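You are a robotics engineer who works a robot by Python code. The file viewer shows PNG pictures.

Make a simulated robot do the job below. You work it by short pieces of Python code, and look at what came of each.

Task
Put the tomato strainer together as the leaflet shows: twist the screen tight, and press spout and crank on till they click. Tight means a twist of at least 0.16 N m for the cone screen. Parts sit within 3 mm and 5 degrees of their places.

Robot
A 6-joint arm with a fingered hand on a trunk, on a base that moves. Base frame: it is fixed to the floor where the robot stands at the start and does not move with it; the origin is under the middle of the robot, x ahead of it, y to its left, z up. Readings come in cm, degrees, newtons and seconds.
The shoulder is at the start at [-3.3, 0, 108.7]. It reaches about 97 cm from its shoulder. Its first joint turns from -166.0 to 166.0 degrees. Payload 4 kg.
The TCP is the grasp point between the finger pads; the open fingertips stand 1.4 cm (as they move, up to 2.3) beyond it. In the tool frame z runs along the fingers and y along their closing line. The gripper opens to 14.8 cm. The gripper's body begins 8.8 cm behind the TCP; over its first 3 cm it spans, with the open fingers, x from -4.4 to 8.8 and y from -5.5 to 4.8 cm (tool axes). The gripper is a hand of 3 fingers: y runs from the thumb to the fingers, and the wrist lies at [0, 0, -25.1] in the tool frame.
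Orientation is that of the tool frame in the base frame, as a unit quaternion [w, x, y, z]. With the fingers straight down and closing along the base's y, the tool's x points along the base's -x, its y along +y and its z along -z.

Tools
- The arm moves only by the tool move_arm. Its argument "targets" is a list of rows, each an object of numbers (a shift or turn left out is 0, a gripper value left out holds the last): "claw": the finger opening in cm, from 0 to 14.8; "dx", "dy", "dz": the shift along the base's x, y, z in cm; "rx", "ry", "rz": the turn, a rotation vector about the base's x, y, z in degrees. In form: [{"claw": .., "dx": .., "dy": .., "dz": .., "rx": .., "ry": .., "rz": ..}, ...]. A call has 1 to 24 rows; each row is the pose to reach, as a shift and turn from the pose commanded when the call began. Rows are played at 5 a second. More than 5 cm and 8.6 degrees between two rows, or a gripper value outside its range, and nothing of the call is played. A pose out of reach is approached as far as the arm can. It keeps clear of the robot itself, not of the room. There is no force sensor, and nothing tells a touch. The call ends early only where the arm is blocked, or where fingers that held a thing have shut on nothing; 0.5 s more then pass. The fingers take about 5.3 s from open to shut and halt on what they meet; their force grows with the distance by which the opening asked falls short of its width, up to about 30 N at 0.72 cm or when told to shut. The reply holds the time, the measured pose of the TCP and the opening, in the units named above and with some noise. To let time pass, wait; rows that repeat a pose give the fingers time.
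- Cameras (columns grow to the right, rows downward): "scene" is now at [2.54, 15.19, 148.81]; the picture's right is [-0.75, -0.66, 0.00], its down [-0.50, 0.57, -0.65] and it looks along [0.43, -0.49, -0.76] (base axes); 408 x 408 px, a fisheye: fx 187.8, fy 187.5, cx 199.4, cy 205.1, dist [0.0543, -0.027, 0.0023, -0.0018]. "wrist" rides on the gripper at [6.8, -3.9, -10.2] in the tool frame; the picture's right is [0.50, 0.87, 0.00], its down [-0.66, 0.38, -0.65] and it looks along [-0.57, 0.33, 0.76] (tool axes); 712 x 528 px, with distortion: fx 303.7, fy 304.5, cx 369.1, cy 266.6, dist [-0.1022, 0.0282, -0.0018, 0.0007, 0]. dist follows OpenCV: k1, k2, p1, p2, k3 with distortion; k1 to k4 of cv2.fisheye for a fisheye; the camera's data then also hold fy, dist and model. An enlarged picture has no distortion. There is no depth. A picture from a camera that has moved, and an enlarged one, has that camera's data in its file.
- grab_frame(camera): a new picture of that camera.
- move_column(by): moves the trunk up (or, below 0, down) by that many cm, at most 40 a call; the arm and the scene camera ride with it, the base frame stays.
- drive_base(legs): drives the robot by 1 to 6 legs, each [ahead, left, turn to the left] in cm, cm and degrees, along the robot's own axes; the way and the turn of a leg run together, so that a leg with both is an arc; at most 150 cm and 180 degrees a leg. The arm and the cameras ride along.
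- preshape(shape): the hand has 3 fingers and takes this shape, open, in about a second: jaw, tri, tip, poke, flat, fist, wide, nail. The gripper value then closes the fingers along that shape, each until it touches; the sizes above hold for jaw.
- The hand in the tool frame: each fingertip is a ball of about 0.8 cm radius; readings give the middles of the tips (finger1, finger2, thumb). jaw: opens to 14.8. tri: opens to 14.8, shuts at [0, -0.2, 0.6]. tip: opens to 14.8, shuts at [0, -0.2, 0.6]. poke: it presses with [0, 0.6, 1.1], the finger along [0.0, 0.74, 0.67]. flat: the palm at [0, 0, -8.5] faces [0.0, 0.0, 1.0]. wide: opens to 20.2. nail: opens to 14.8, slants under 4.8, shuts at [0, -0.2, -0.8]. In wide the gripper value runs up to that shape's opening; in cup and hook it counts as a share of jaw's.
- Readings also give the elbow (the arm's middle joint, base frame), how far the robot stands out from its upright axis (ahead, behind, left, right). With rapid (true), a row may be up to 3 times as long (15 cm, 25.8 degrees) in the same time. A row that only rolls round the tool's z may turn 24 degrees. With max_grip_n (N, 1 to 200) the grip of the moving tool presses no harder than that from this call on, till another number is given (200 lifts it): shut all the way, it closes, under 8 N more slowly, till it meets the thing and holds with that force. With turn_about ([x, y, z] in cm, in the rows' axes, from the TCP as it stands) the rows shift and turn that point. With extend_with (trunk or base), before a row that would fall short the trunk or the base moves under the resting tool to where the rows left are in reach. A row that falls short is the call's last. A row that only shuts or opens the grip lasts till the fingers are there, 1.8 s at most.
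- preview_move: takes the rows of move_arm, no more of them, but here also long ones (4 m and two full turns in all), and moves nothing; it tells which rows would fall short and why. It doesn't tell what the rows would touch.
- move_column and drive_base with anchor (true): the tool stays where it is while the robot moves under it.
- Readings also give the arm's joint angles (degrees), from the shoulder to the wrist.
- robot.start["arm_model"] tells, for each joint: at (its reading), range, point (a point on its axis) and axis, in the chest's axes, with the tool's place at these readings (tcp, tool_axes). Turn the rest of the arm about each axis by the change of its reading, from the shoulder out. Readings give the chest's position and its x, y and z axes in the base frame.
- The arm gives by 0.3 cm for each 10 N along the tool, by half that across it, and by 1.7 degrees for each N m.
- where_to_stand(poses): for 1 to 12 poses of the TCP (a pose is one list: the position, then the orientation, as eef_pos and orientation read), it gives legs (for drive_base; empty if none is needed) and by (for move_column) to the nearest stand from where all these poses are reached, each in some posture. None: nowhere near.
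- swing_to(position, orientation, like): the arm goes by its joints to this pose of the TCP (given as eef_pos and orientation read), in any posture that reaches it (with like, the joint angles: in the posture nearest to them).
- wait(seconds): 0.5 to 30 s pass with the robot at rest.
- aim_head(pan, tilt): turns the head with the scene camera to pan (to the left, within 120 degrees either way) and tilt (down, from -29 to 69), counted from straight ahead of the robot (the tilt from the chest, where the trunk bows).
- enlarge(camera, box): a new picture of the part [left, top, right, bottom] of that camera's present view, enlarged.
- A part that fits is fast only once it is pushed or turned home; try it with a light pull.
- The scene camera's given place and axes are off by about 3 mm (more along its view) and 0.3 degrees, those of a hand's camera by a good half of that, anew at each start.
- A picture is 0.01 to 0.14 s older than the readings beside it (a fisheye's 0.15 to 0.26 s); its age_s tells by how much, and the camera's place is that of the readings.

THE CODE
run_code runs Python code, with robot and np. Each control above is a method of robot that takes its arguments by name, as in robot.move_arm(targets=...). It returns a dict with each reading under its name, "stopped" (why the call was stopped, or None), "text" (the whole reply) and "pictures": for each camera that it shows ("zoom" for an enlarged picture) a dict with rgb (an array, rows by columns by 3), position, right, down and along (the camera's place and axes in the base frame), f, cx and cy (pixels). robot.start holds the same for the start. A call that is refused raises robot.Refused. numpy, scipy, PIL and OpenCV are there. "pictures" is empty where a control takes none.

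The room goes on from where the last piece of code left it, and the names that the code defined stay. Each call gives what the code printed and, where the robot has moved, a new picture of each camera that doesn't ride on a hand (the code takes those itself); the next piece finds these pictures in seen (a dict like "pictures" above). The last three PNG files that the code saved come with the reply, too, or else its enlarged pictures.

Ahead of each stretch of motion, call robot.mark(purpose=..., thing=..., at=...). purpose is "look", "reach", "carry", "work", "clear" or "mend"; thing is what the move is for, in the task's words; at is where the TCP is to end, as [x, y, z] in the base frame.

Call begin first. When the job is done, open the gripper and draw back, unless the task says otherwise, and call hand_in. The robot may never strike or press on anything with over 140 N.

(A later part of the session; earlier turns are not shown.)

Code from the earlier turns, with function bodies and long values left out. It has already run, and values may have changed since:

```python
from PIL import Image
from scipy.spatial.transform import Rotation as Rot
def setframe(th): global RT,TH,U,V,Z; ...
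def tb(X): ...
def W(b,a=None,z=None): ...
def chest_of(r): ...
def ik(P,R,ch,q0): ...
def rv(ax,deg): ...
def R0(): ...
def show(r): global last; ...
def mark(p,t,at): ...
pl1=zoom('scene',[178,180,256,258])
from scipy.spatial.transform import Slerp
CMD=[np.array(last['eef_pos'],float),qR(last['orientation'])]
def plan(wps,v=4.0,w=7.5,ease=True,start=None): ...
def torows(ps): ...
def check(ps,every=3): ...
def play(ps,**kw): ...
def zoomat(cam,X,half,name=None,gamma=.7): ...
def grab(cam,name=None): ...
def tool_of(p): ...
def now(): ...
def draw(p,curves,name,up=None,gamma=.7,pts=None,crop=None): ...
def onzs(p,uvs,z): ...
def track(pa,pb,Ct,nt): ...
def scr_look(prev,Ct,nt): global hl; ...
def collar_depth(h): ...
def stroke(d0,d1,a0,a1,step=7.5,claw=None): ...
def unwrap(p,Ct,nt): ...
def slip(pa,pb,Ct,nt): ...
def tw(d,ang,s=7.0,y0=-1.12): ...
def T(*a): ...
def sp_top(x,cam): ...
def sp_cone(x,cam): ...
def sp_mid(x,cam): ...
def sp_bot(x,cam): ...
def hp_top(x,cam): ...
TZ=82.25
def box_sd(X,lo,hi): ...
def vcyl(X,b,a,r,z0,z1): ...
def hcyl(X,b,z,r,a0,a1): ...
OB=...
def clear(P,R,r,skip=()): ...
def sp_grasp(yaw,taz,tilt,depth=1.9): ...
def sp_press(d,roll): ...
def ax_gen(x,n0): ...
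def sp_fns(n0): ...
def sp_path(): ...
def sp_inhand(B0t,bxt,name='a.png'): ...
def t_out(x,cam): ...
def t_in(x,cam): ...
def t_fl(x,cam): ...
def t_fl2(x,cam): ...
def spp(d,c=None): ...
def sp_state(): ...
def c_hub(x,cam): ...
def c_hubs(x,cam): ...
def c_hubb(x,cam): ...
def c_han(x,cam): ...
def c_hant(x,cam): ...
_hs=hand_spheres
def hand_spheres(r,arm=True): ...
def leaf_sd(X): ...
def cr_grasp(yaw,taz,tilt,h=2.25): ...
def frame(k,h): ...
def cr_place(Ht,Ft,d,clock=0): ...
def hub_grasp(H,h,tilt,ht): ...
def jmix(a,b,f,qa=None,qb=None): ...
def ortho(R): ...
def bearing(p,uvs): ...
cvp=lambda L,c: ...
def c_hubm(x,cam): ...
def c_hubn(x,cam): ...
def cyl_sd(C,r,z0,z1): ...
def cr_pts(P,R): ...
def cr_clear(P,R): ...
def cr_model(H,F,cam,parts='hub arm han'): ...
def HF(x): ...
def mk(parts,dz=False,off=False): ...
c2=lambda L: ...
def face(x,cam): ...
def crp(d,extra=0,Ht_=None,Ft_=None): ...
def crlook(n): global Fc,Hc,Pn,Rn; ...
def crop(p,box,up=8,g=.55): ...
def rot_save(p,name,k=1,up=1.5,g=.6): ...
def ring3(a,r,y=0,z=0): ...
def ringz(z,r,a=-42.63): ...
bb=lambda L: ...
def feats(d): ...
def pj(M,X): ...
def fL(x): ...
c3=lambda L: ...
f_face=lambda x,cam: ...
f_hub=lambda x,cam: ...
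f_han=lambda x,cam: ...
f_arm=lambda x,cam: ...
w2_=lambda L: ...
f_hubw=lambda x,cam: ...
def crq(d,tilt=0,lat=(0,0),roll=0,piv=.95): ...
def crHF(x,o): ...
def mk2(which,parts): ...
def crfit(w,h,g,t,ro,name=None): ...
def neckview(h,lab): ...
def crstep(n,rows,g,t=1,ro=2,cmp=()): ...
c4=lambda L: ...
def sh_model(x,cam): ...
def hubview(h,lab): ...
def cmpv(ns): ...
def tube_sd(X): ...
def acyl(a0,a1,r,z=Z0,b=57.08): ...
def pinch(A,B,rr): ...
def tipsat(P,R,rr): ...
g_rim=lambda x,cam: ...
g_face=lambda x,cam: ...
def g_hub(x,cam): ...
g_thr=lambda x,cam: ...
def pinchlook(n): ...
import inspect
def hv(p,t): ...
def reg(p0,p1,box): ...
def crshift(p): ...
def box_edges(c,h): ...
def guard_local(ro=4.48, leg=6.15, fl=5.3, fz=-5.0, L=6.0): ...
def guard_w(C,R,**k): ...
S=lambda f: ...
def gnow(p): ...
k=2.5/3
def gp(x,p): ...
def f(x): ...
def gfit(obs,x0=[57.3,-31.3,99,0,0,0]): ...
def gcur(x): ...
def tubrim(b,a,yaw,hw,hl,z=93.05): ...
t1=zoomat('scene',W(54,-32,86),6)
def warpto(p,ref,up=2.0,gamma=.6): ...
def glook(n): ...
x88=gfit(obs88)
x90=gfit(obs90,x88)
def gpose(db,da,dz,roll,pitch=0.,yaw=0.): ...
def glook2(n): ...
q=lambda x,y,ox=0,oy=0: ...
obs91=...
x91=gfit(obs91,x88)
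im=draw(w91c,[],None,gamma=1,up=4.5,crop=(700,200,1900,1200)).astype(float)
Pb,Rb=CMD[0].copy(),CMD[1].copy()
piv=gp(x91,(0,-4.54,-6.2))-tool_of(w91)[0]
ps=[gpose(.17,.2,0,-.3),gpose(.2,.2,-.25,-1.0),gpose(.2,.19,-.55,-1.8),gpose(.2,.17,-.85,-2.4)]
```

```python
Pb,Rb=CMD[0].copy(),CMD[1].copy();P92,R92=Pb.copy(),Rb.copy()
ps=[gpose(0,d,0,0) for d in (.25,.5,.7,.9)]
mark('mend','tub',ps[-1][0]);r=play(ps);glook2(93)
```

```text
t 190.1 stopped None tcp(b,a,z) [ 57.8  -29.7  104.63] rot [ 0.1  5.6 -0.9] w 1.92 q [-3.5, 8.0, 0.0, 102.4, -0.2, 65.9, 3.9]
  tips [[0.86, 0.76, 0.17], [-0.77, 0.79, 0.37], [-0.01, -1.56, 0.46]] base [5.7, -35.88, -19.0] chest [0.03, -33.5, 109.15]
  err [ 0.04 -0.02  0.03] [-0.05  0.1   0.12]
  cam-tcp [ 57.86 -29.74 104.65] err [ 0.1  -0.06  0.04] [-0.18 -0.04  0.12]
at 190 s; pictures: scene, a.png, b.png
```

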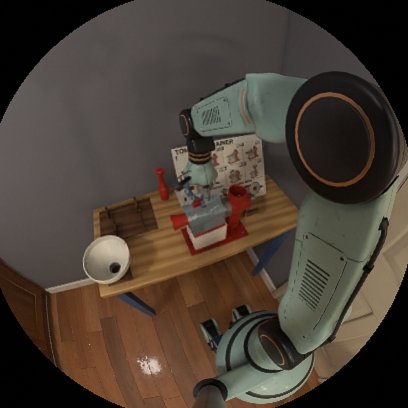

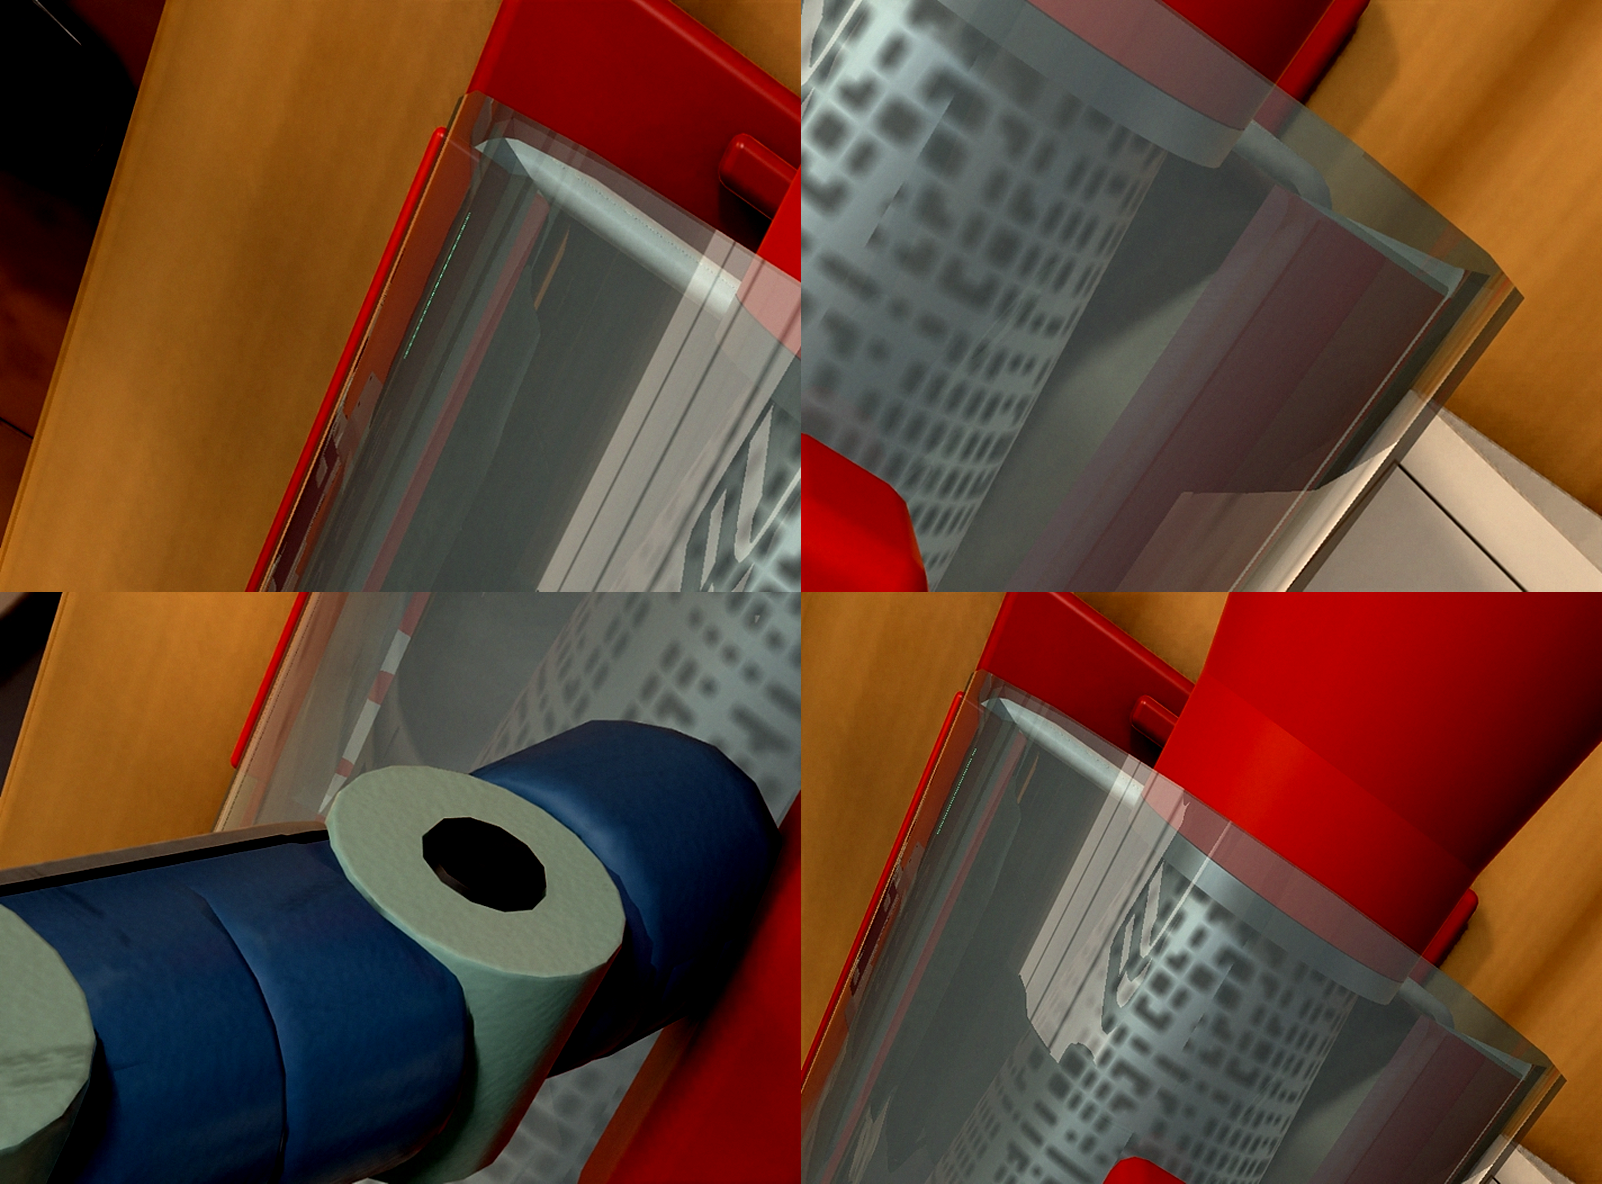

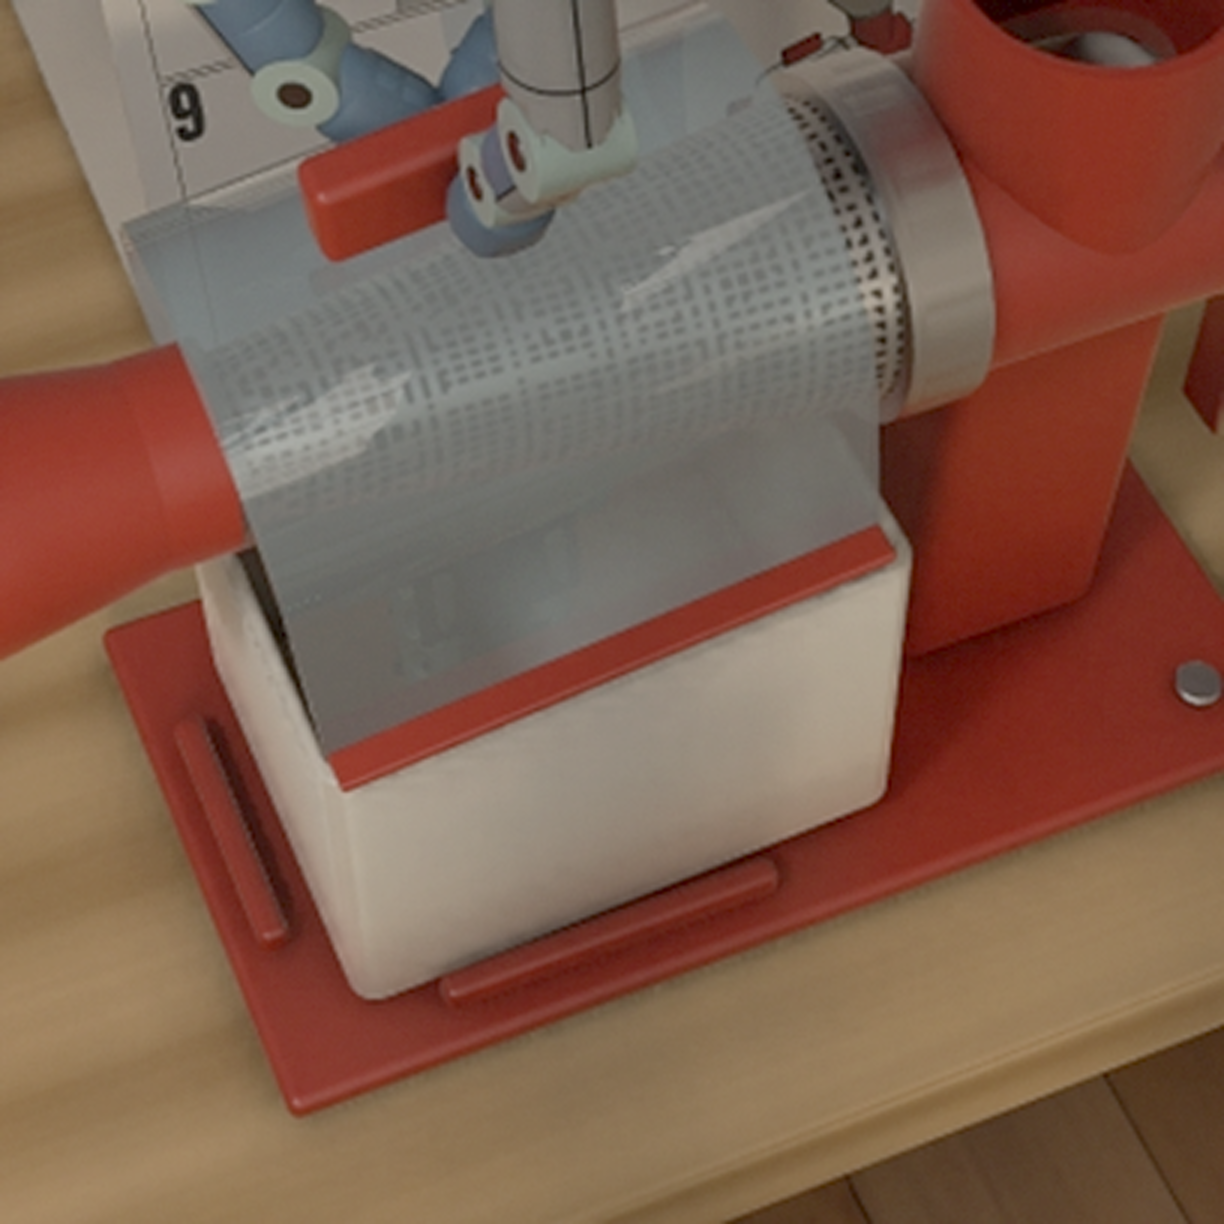

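```python
Pb,Rb=CMD[0].copy(),CMD[1].copy();piv=W(57.3,-25.1,93.05)-Pb
ps=[gpose(0,0,0,0,1.3),gpose(0,0,0,0,2.8),gpose(0,-.03,-.03,0,4.0),gpose(0,-.06,-.08,0,4.7)]
print([tb(p[0]).round(2).tolist() for p in ps])
mark('carry','splash guard',ps[-1][0]);r=play(ps);glook2(94)
```

```text
[[57.77, -29.94, 104.5], [57.77, -30.24, 104.37], [57.77, -30.51, 104.23], [57.77, -30.67, 104.11]]
t 191.3 stopped None tcp(b,a,z) [ 57.79 -30.66 104.15] rot [ 4.4  5.6 -0.7] w 1.92 q [0.6, 8.3, 0.0, 103.0, 5.1, 65.1, -2.8]
  tips [[0.86, 0.76, 0.17], [-0.63, 0.68, 0.24], [-0.01, -1.65, 0.46]] base [5.7, -35.88, -19.0] chest [0.05, -33.49, 109.16]
  err [0.03 0.02 0.04] [-0.39  0.03  0.08]
  cam-tcp [ 57.9  -30.8  104.19] err [ 0.14 -0.13  0.08] [-0.32 -0.03  0.17]
at 191 s; pictures: scene, a.png, b.png
```

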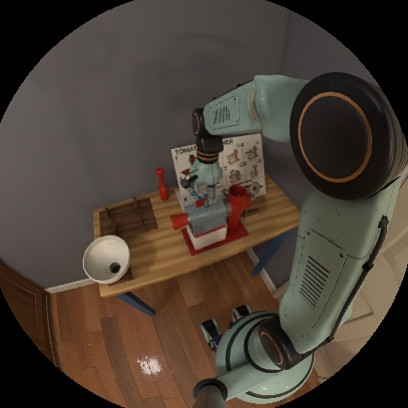

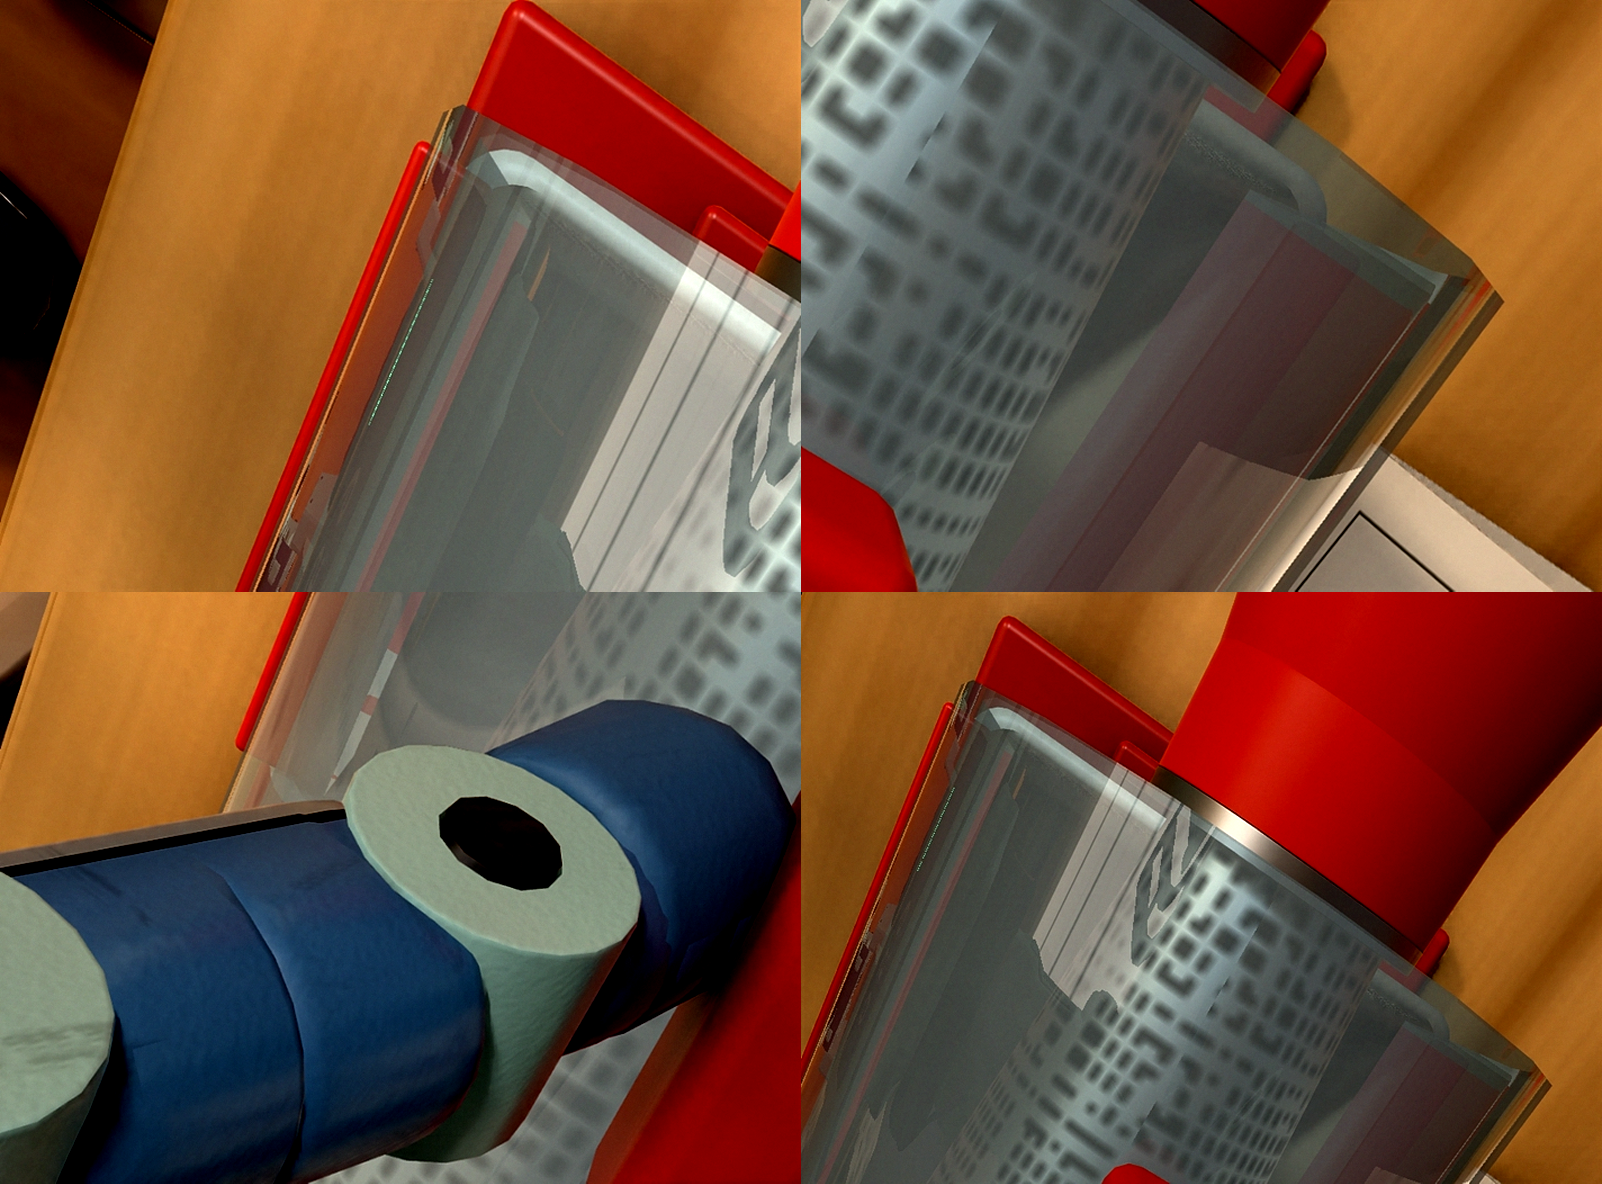

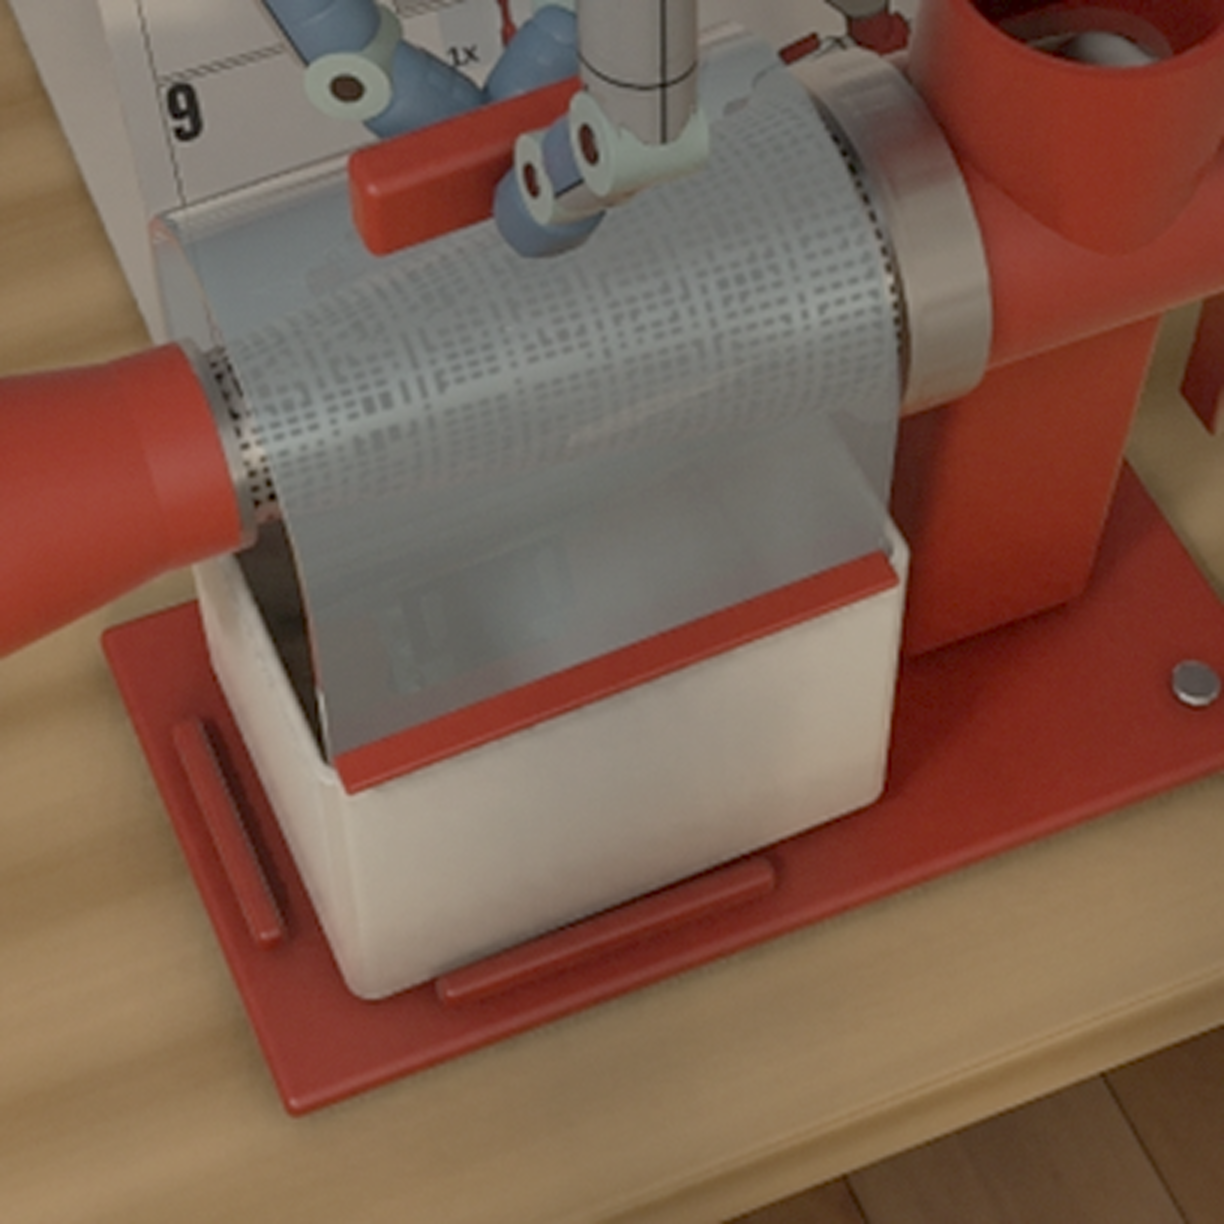

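```python
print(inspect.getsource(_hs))
import re
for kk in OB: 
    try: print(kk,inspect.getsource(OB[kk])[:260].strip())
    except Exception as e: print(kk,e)
# column and ribs
print('column front-bottom corners',onzs(t1,[(1245*2.5/3.5,470*2.5/3.5)],83.05).tolist())
draw(pl1,[],'a.png',up=3.5,gamma=.55)
for b,a,psi,tilt in[(45,-45.9,-22,0),(45,-45.9,-22,-8),(46.5,-47.5,-10,0)]:
    R=rv(U,tilt)@rv(Z,psi)@R0();print(ik(W(b,a,84.8),R,chest_of(last),last['joint angles']))
```

```text
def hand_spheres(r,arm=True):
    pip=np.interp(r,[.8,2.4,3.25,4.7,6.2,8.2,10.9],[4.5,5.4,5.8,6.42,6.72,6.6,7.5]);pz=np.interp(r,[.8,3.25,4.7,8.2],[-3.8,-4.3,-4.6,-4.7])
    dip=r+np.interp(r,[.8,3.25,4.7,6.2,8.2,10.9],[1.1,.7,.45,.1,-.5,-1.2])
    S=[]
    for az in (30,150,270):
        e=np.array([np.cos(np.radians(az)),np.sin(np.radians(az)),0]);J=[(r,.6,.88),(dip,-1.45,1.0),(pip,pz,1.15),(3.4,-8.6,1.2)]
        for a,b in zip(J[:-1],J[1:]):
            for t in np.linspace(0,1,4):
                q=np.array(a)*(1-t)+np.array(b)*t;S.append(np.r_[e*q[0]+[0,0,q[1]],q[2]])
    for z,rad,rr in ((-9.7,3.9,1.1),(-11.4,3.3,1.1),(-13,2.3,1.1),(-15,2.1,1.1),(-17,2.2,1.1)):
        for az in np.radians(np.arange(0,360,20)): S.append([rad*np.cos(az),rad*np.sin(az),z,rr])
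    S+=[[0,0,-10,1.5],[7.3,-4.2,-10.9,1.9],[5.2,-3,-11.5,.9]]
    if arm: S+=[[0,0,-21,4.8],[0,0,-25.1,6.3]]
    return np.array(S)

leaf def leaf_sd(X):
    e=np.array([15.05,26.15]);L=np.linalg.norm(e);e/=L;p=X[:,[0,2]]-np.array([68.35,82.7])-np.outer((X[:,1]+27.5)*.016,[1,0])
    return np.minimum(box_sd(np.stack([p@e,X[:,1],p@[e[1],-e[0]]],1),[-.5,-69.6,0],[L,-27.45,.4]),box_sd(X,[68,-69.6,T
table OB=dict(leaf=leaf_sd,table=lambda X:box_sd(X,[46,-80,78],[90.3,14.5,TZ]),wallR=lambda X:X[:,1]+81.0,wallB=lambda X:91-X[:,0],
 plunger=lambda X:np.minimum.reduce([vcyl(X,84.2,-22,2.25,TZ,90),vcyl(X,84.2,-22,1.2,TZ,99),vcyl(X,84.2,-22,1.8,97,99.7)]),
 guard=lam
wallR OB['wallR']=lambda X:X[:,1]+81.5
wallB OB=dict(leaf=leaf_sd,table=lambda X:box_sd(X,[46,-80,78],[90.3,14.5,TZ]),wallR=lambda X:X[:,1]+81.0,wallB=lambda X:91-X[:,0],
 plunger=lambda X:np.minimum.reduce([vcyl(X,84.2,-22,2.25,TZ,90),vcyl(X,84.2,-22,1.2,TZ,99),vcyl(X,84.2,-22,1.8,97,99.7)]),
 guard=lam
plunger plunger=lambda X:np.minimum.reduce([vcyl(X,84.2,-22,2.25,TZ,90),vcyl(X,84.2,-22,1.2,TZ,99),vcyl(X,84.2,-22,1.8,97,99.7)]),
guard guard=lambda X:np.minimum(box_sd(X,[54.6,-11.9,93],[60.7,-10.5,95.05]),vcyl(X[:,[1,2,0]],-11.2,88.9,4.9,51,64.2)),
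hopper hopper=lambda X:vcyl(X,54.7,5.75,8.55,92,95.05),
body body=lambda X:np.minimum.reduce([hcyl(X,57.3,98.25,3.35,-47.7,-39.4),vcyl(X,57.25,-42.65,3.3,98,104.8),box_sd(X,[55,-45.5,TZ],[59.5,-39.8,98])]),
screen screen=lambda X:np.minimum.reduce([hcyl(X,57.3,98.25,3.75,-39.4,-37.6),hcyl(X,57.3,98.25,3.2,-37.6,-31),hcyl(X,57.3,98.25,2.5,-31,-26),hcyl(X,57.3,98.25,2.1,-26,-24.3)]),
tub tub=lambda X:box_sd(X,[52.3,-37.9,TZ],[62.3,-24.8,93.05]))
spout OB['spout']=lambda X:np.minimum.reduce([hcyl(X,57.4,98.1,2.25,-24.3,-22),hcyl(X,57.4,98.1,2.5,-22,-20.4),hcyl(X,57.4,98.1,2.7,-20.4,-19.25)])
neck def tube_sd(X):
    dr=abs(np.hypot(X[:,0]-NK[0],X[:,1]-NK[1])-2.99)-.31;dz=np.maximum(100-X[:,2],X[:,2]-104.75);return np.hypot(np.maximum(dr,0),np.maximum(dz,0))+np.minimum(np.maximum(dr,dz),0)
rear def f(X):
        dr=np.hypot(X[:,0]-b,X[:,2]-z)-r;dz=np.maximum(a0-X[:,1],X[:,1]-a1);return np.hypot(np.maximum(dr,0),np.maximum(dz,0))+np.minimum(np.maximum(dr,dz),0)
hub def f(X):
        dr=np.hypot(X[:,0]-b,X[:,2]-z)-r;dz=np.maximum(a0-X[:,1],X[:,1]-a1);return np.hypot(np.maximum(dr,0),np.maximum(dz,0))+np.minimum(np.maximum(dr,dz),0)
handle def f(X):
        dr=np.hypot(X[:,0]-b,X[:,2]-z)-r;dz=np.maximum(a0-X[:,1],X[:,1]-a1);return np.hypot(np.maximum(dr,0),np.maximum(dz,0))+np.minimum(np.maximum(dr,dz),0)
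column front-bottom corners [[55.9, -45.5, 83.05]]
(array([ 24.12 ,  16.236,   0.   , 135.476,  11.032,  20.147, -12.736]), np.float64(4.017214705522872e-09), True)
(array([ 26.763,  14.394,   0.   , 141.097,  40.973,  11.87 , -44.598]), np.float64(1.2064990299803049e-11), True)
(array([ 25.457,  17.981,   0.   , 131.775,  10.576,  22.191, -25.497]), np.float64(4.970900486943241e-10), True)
at 191 s; pictures: a.png
```

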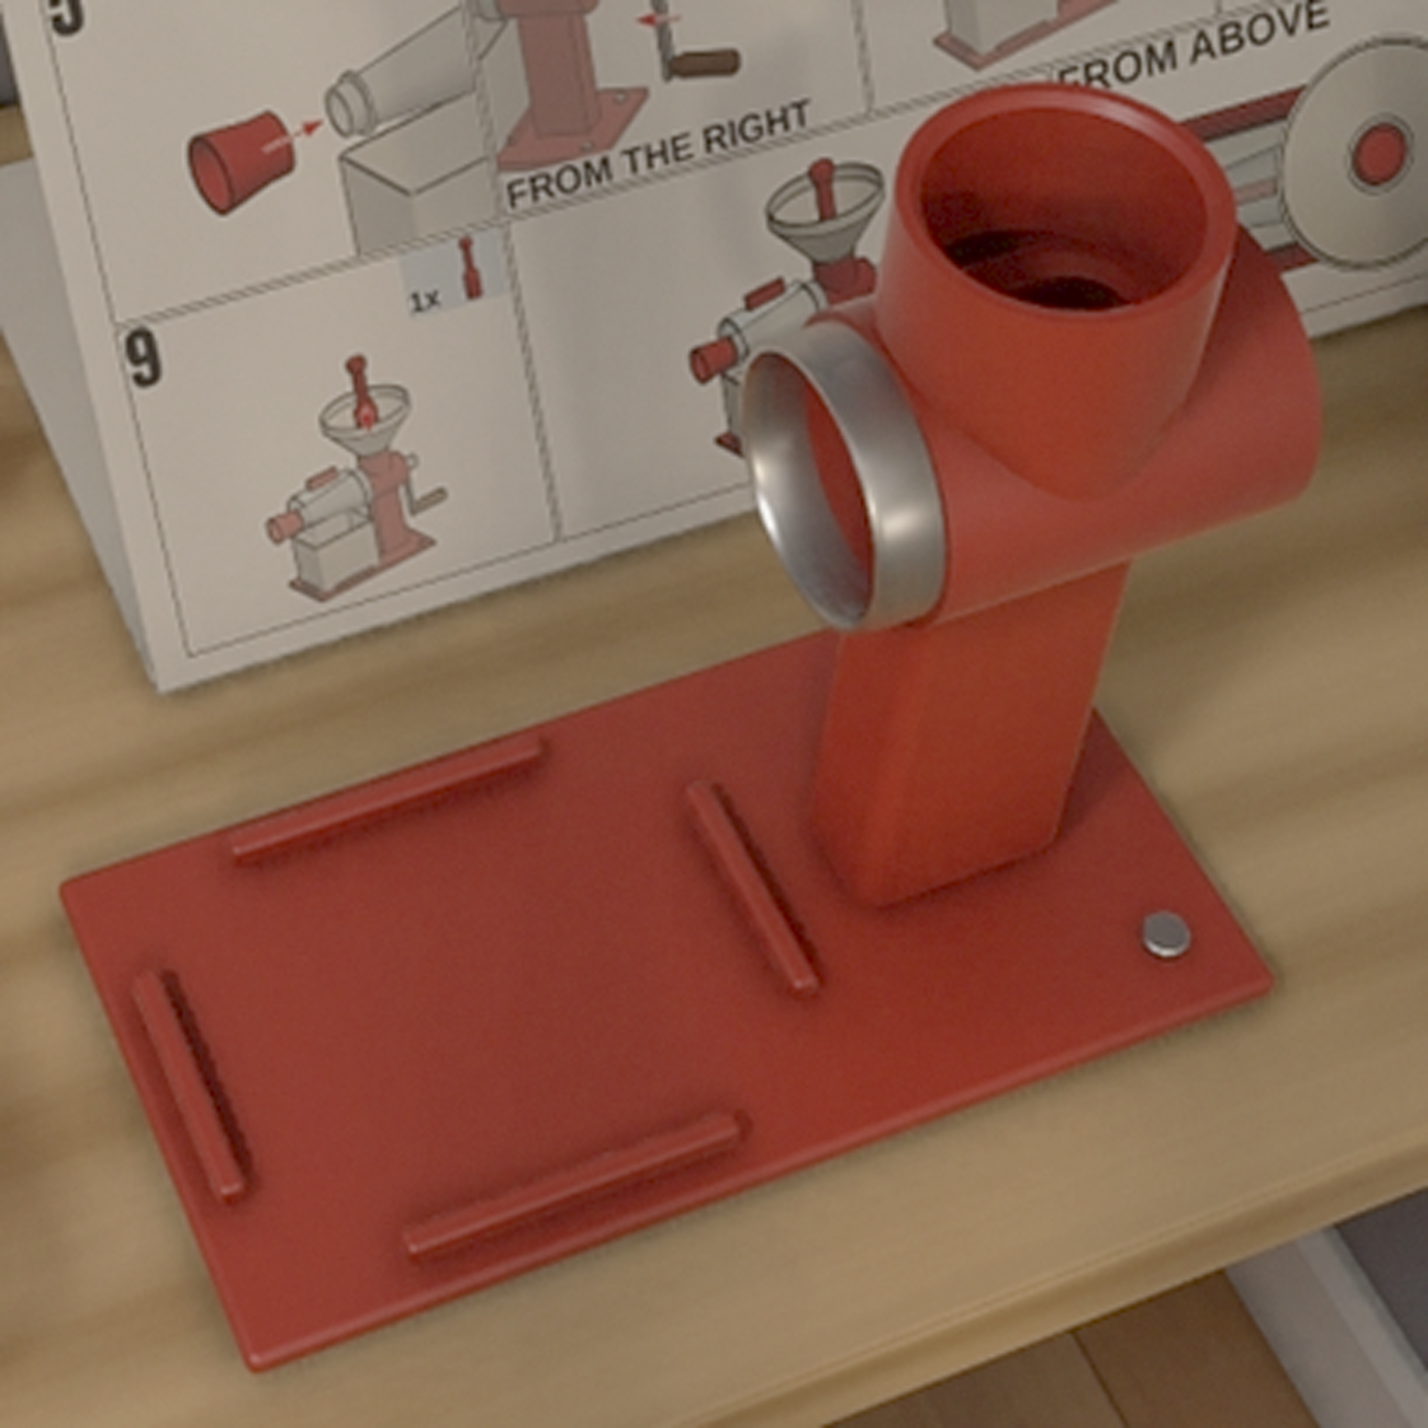

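```python
kk=2.5/3.5
print('ribs',onzs(pl1,[(232*kk,1185*kk),(147*kk,978*kk),(805*kk,978*kk),(700*kk,788*kk),(415*kk,1238*kk),(732*kk,1122*kk)],83.6).tolist(),'column',onzs(pl1,[(880*kk,907*kk),(1055*kk,842*kk)],83.05).tolist())
Pb,Rb=CMD[0].copy(),CMD[1].copy()
Rp=rv(Z,-20)@R0()
sl=Slerp([0,1],Rot.from_matrix(np.array([Rb,Rp])));S=lambda f:sl(f).as_matrix()
ps=[(Pb+.02*Z,Rb,3.0),(Pb+.08*Z+.1*V,Rb,4.0),(Pb+.4*Z+.2*V,Rb,5.),(Pb+1.5*Z+.2*V,S(.05),6.),(Pb+3*Z-.2*V,S(.2),7.),(W(55.5,-32,108.6),S(.45),8.),(W(53.5,-33.3,109),S(.6),8.)]
mark('clear','splash guard',ps[-1][0]);r=play(ps)
if not r['stopped']:
    r=robot.preshape(shape='wide');show(r);print(r['text'][:200])
now();w95=grab('wrist','a.png');g95=zoomat('scene',W(53,-33,103),19,'b.png');g95b=zoomat('scene',W(55,-32,92),6,'c.png')
```

```text
ribs [[54.67, -24.18, 83.6], [60.31, -24.22, 83.6], [54.6, -38.17, 83.6], [60.24, -38.23, 83.6], [51.99, -27.4, 83.6], [51.92, -34.99, 83.6]] column [[55.93, -40.87, 83.05], [55.96, -45.58, 83.05]]
t 193.8 stopped None tcp(b,a,z) [ 53.5  -33.29 109.04] rot [  2.    2.2 -12.4] w 7.93 q [3.3, -2.8, 0.0, 109.0, 2.9, 66.5, 7.4]
  tips [[4.11, 2.39, 0.69], [-4.18, 2.39, 0.61], [-0.04, -4.75, 0.64]] base [5.7, -35.88, -19.0] chest [0.06, -33.5, 109.16]
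  err [-0.    0.01  0.04] [ 0.08 -0.01 -0.04]
t 194.7 stopped None tcp(b,a,z) [ 53.46 -33.28 109.01] rot [  2.    2.4 -12.2] w 17.33 q [3.2, -2.7, 0.0, 109.0, 2.8, 66.6, 7.4]
  tips [[9.52, 5.43, -1.06], [-9.36, 5.51, -1.08], [0.01, -10.78, -0.99]] base [5.7, -35.88, -19.0] chest [0.03, -33.5, 109.15]
t: 194.7
eef_pos: [40.14, -48.52, 109.01]
orientation: [-0.027, 0.869, 0.495, 0.002]
gripper_width: 17.33
shape: wide
fingertips: [[9.52, 5.43, -1.06], [-9.36, 5.51, -1.08], [0.01, -10.78, -0.99]]
joi
  cam-tcp [ 53.6  -33.36 109.21] err [ 0.1  -0.06  0.21] [ 0.03 -0.03  0.07]
at 195 s; pictures: scene, a.png, b.png, c.png
```

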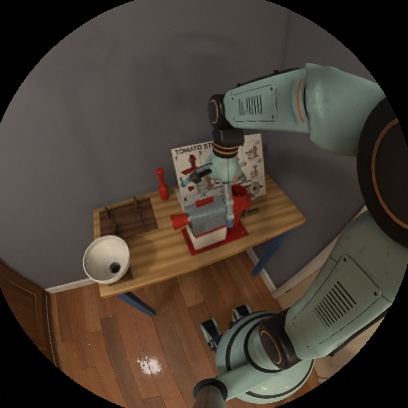

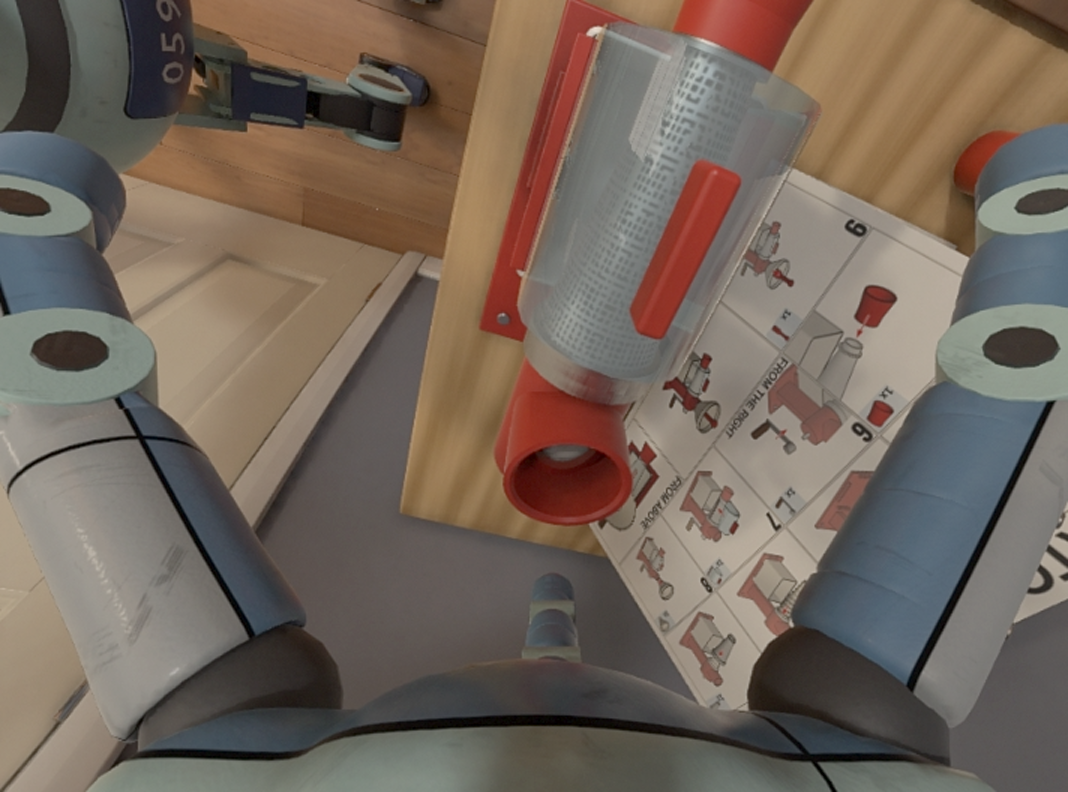

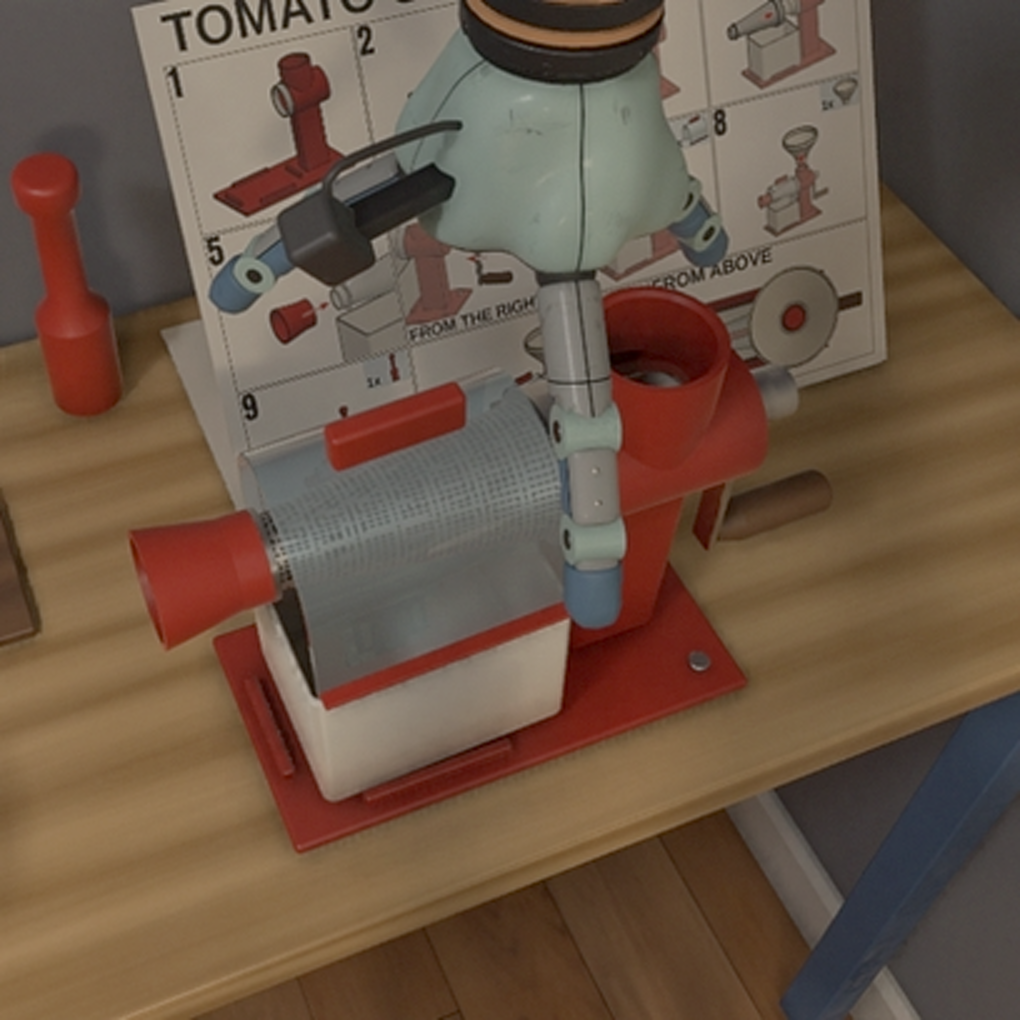

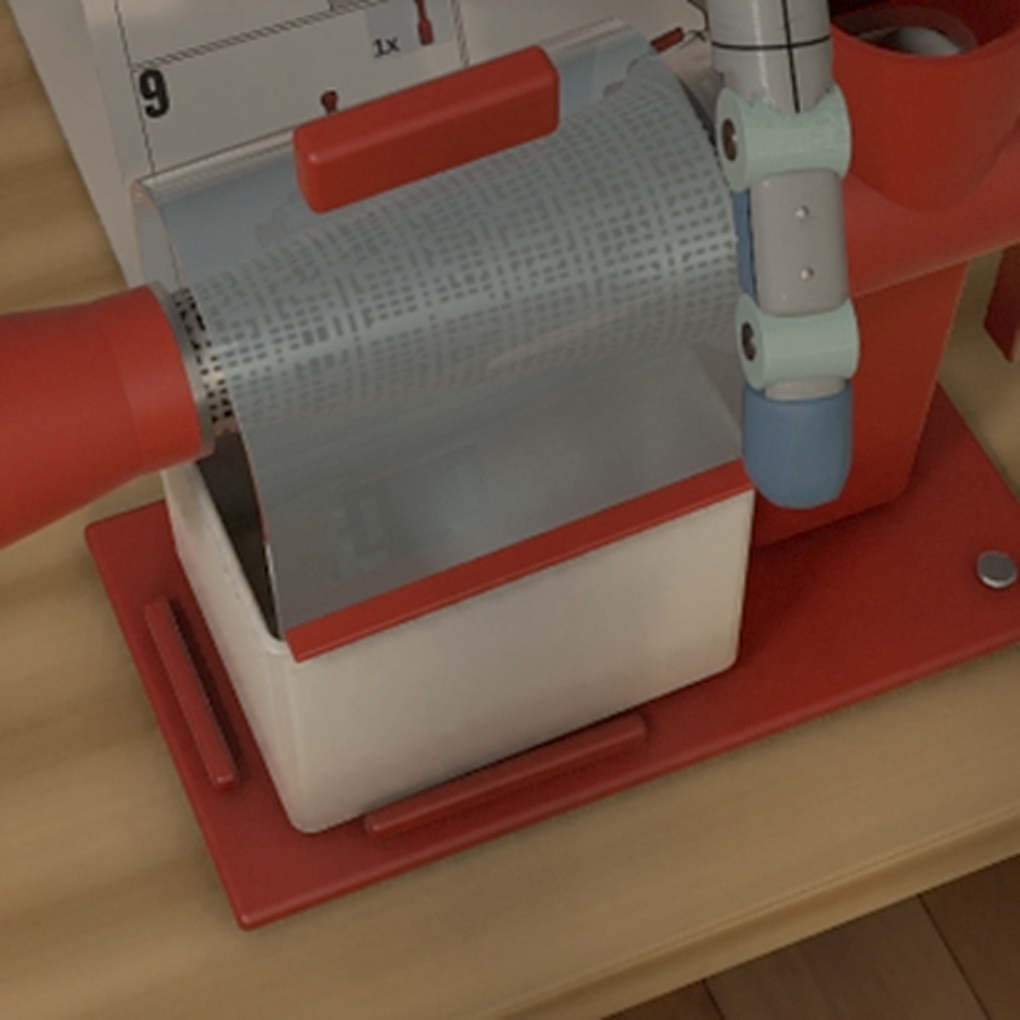

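```python
def hs_wide(r=10.9):
    tz=np.interp(r,[8.2,9.5,10.9],[.6,-.1,-1.06]);S=[]
    J=[(r,tz,.85),(np.interp(r,[8.2,10.9],[7.7,9.7]),np.interp(r,[8.2,10.9],[-1.45,-2.75]),1.05),(np.interp(r,[8.2,10.9],[6.6,7.6]),np.interp(r,[8.2,10.9],[-4.7,-5.3]),1.2),(3.6,-8.6,1.2)]
    for az in (30,150,270):
        e=np.array([np.cos(np.radians(az)),np.sin(np.radians(az)),0])
        for a,b in zip(J[:-1],J[1:]):
            for t in np.linspace(0,1,4):
                q=np.array(a)*(1-t)+np.array(b)*t;S.append(np.r_[e*q[0]+[0,0,q[1]],q[2]])
    return np.r_[np.array(S),_hs(5,False)[36:],[[0,0,-20.5,4.2],[0,0,-25.1,6.0]]]
def clearw(P,R,r=10.9,skip=(),first=0):
    S=hs_wide(r)[first:];X=tb(P+S[:,:3]@R.T);d={k:round(float((f(X)-S[:,3]).min()),2) for k,f in OB.items() if k not in skip};k=min(d,key=d.get);return d[k],k
OB['guard']=lambda X:np.minimum.reduce([box_sd(X,[56.8,-34.2,102],[57.9,-27.5,105]),hcyl(X,57.35,98.4,4.65,-37.3,-24.6),box_sd(X,[52.75,-37.3,92],[61.95,-24.8,98.4]),box_sd(X,[51.9,-37.3,92.9],[62.8,-25,94.1])])
OB['tub']=lambda X:box_sd(X,[52.35,-38.25,TZ],[62.4,-24.7,93.6])
OB['plate']=lambda X:box_sd(X,[50.8,-47.5,TZ],[64,-23.4,83.35])
OB['body']=lambda X:np.minimum.reduce([hcyl(X,57.3,98.25,3.35,-47.7,-39.4),vcyl(X,57.25,-42.65,3.3,98,104.8),box_sd(X,[55.7,-45.6,TZ],[59.2,-40.5,98])])
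f1=np.array([9.5,5.45,-1.06])
tipP=lambda b,a,z:W(b,a,z)-Rp@f1
Rc=CMD[1].copy();sl=Slerp([0,1],Rot.from_matrix(np.array([Rc,Rp])))
wps=[(tipP(53.5,-33.5,108),sl(.7).as_matrix(),None,3.5),(tipP(50.8,-40.3,100),Rp,None,3.5),(tipP(51.2,-40.7,90),Rp,None,3.2),(tipP(53.0,-40.4,85.9),Rp,None,2),(tipP(53.8,-39.7,85.3),Rp,None,1)]
ps=plan(wps)
check(ps,2)
for i,(P,R,c) in enumerate(ps): print(i,tb(P+R@f1).round(1),clearw(P,R),clearw(P,R,skip=('tub','plate','table')))
print(robot.preview_move(targets=torows(ps+[(tipP(53.8,-38.4,85.3),Rp,None)]))['text'])
```

```text
0 [ 51.6 -34.5 108.9] [  5.  -5.   0. 112.   3.  66.   6.] 0.0 True wrist [ 52.4 -35.4 134. ]
2 [ 46.3 -39.  107.6] [ 14. -12.   0. 122.   3.  62.   0.] 0.0 True wrist [ 46.6 -39.5 132.7]
4 [ 43.5 -44.  104.4] [ 25. -11.   0. 128.   5.  55.  -9.] 0.0 True wrist [ 43.7 -44.2 129.5]
6 [ 42.4 -47.4  98.4] [ 30.  -5.   0. 133.   7.  44. -15.] 0.0 True wrist [ 42.4 -47.4 123.5]
8 [ 42.6 -47.7  91.6] [ 30.   5.   0. 136.   9.  31. -17.] 0.0 True wrist [ 42.6 -47.7 116.7]
10 [ 43.5 -47.7  86.6] [ 28.  13.   0. 136.  11.  23. -19.] 0.0 True wrist [ 43.5 -47.7 111.7]
12 [ 45.2 -47.1  84.4] [ 26.  18.   0. 134.  12.  20. -17.] 0.0 True wrist [ 45.2 -47.1 109.5]
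13 [ 45.4 -46.8  84.2] [ 25.  18.   0. 134.  11.  20. -16.] 0.0 True wrist [ 45.4 -46.8 109.3]
0 [ 59.2 -26.6 110. ] (3.89, 'body') (3.89, 'body')
1 [ 56.4 -29.  109.5] (3.69, 'guard') (3.69, 'guard')
2 [ 54.2 -31.5 108.7] (3.67, 'guard') (3.67, 'guard')
3 [ 52.9 -33.9 107.6] (3.9, 'guard') (3.9, 'guard')
4 [ 51.7 -36.8 105.4] (3.49, 'guard') (3.49, 'guard')
5 [ 51.  -39.3 102.4] (2.72, 'guard') (2.72, 'guard')
6 [ 50.8 -40.3  99.4] (2.2, 'screen') (2.2, 'screen')
7 [ 50.9 -40.5  96.1] (2.42, 'screen') (2.42, 'screen')
8 [ 51.  -40.7  92.7] (1.97, 'tub') (2.69, 'guard')
9 [ 51.2 -40.7  89.9] (1.91, 'tub') (3.48, 'guard')
10 [ 51.9 -40.6  87.7] (1.63, 'tub') (2.99, 'body')
11 [ 52.8 -40.4  86.1] (1.41, 'tub') (2.04, 'body')
12 [ 53.5 -40.   85.4] (0.98, 'tub') (1.39, 'body')
13 [ 53.8 -39.7  85.3] (0.66, 'tub') (1.21, 'body')
every row is in reach
fingertips at the last pose, as now bent (base frame): [[38.9, -53.5, 85.4], [27.1, -68.4, 85.5], [20.3, -50.8, 85.5]]
at 195 s; pictures: scene
```

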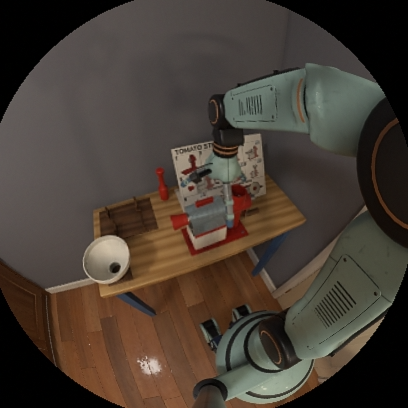

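```python
for z in (95,85,75): print(z,onzs(w95,[(195,30),(185,100),(150,150)],z).tolist())
th=np.array([0,-10.8,-1.0]);path=np.array([P+R@th for P,R,c in ps]);print(tb(path).round(1)[3:])
s95=grab('scene');draw(s95,[path],'a.png');draw(w95,[path],'b.png')
print(onzs(s95,[(250*2.5,310*2.5),(235*2.5,320*2.5),(217*2.5,350*2.5)],85).tolist(),onzs(s95,[(250*2.5,310*2.5),(235*2.5,320*2.5),(217*2.5,350*2.5)],70).tolist())
```

```text
95 [[35.29, -30.17, 95.0], [34.35, -33.24, 95.0], [32.08, -36.19, 95.0]]
85 [[28.66, -31.68, 85.0], [27.33, -35.98, 85.0], [24.16, -40.13, 85.0]]
75 [[22.02, -33.19, 75.0], [20.32, -38.73, 75.0], [16.23, -44.06, 75.0]]
[[ 34.5 -38.  107.7]
 [ 33.3 -40.6 105.4]
 [ 32.5 -42.9 102.4]
 [ 32.3 -43.7  99.4]
 [ 32.3 -43.9  96.1]
 [ 32.5 -44.   92.6]
 [ 32.7 -44.1  89.9]
 [ 33.4 -44.   87.6]
 [ 34.3 -43.8  86. ]
 [ 35.  -43.4  85.4]
 [ 35.3 -43.1  85.2]]
[[23.85, -33.0, 85.0], [23.06, -27.04, 85.0], [16.53, -17.86, 85.0]] [[24.34, -37.4, 70.0], [23.37, -30.03, 70.0], [15.3, -18.7, 70.0]]
at 195 s; pictures: a.png, b.png
```

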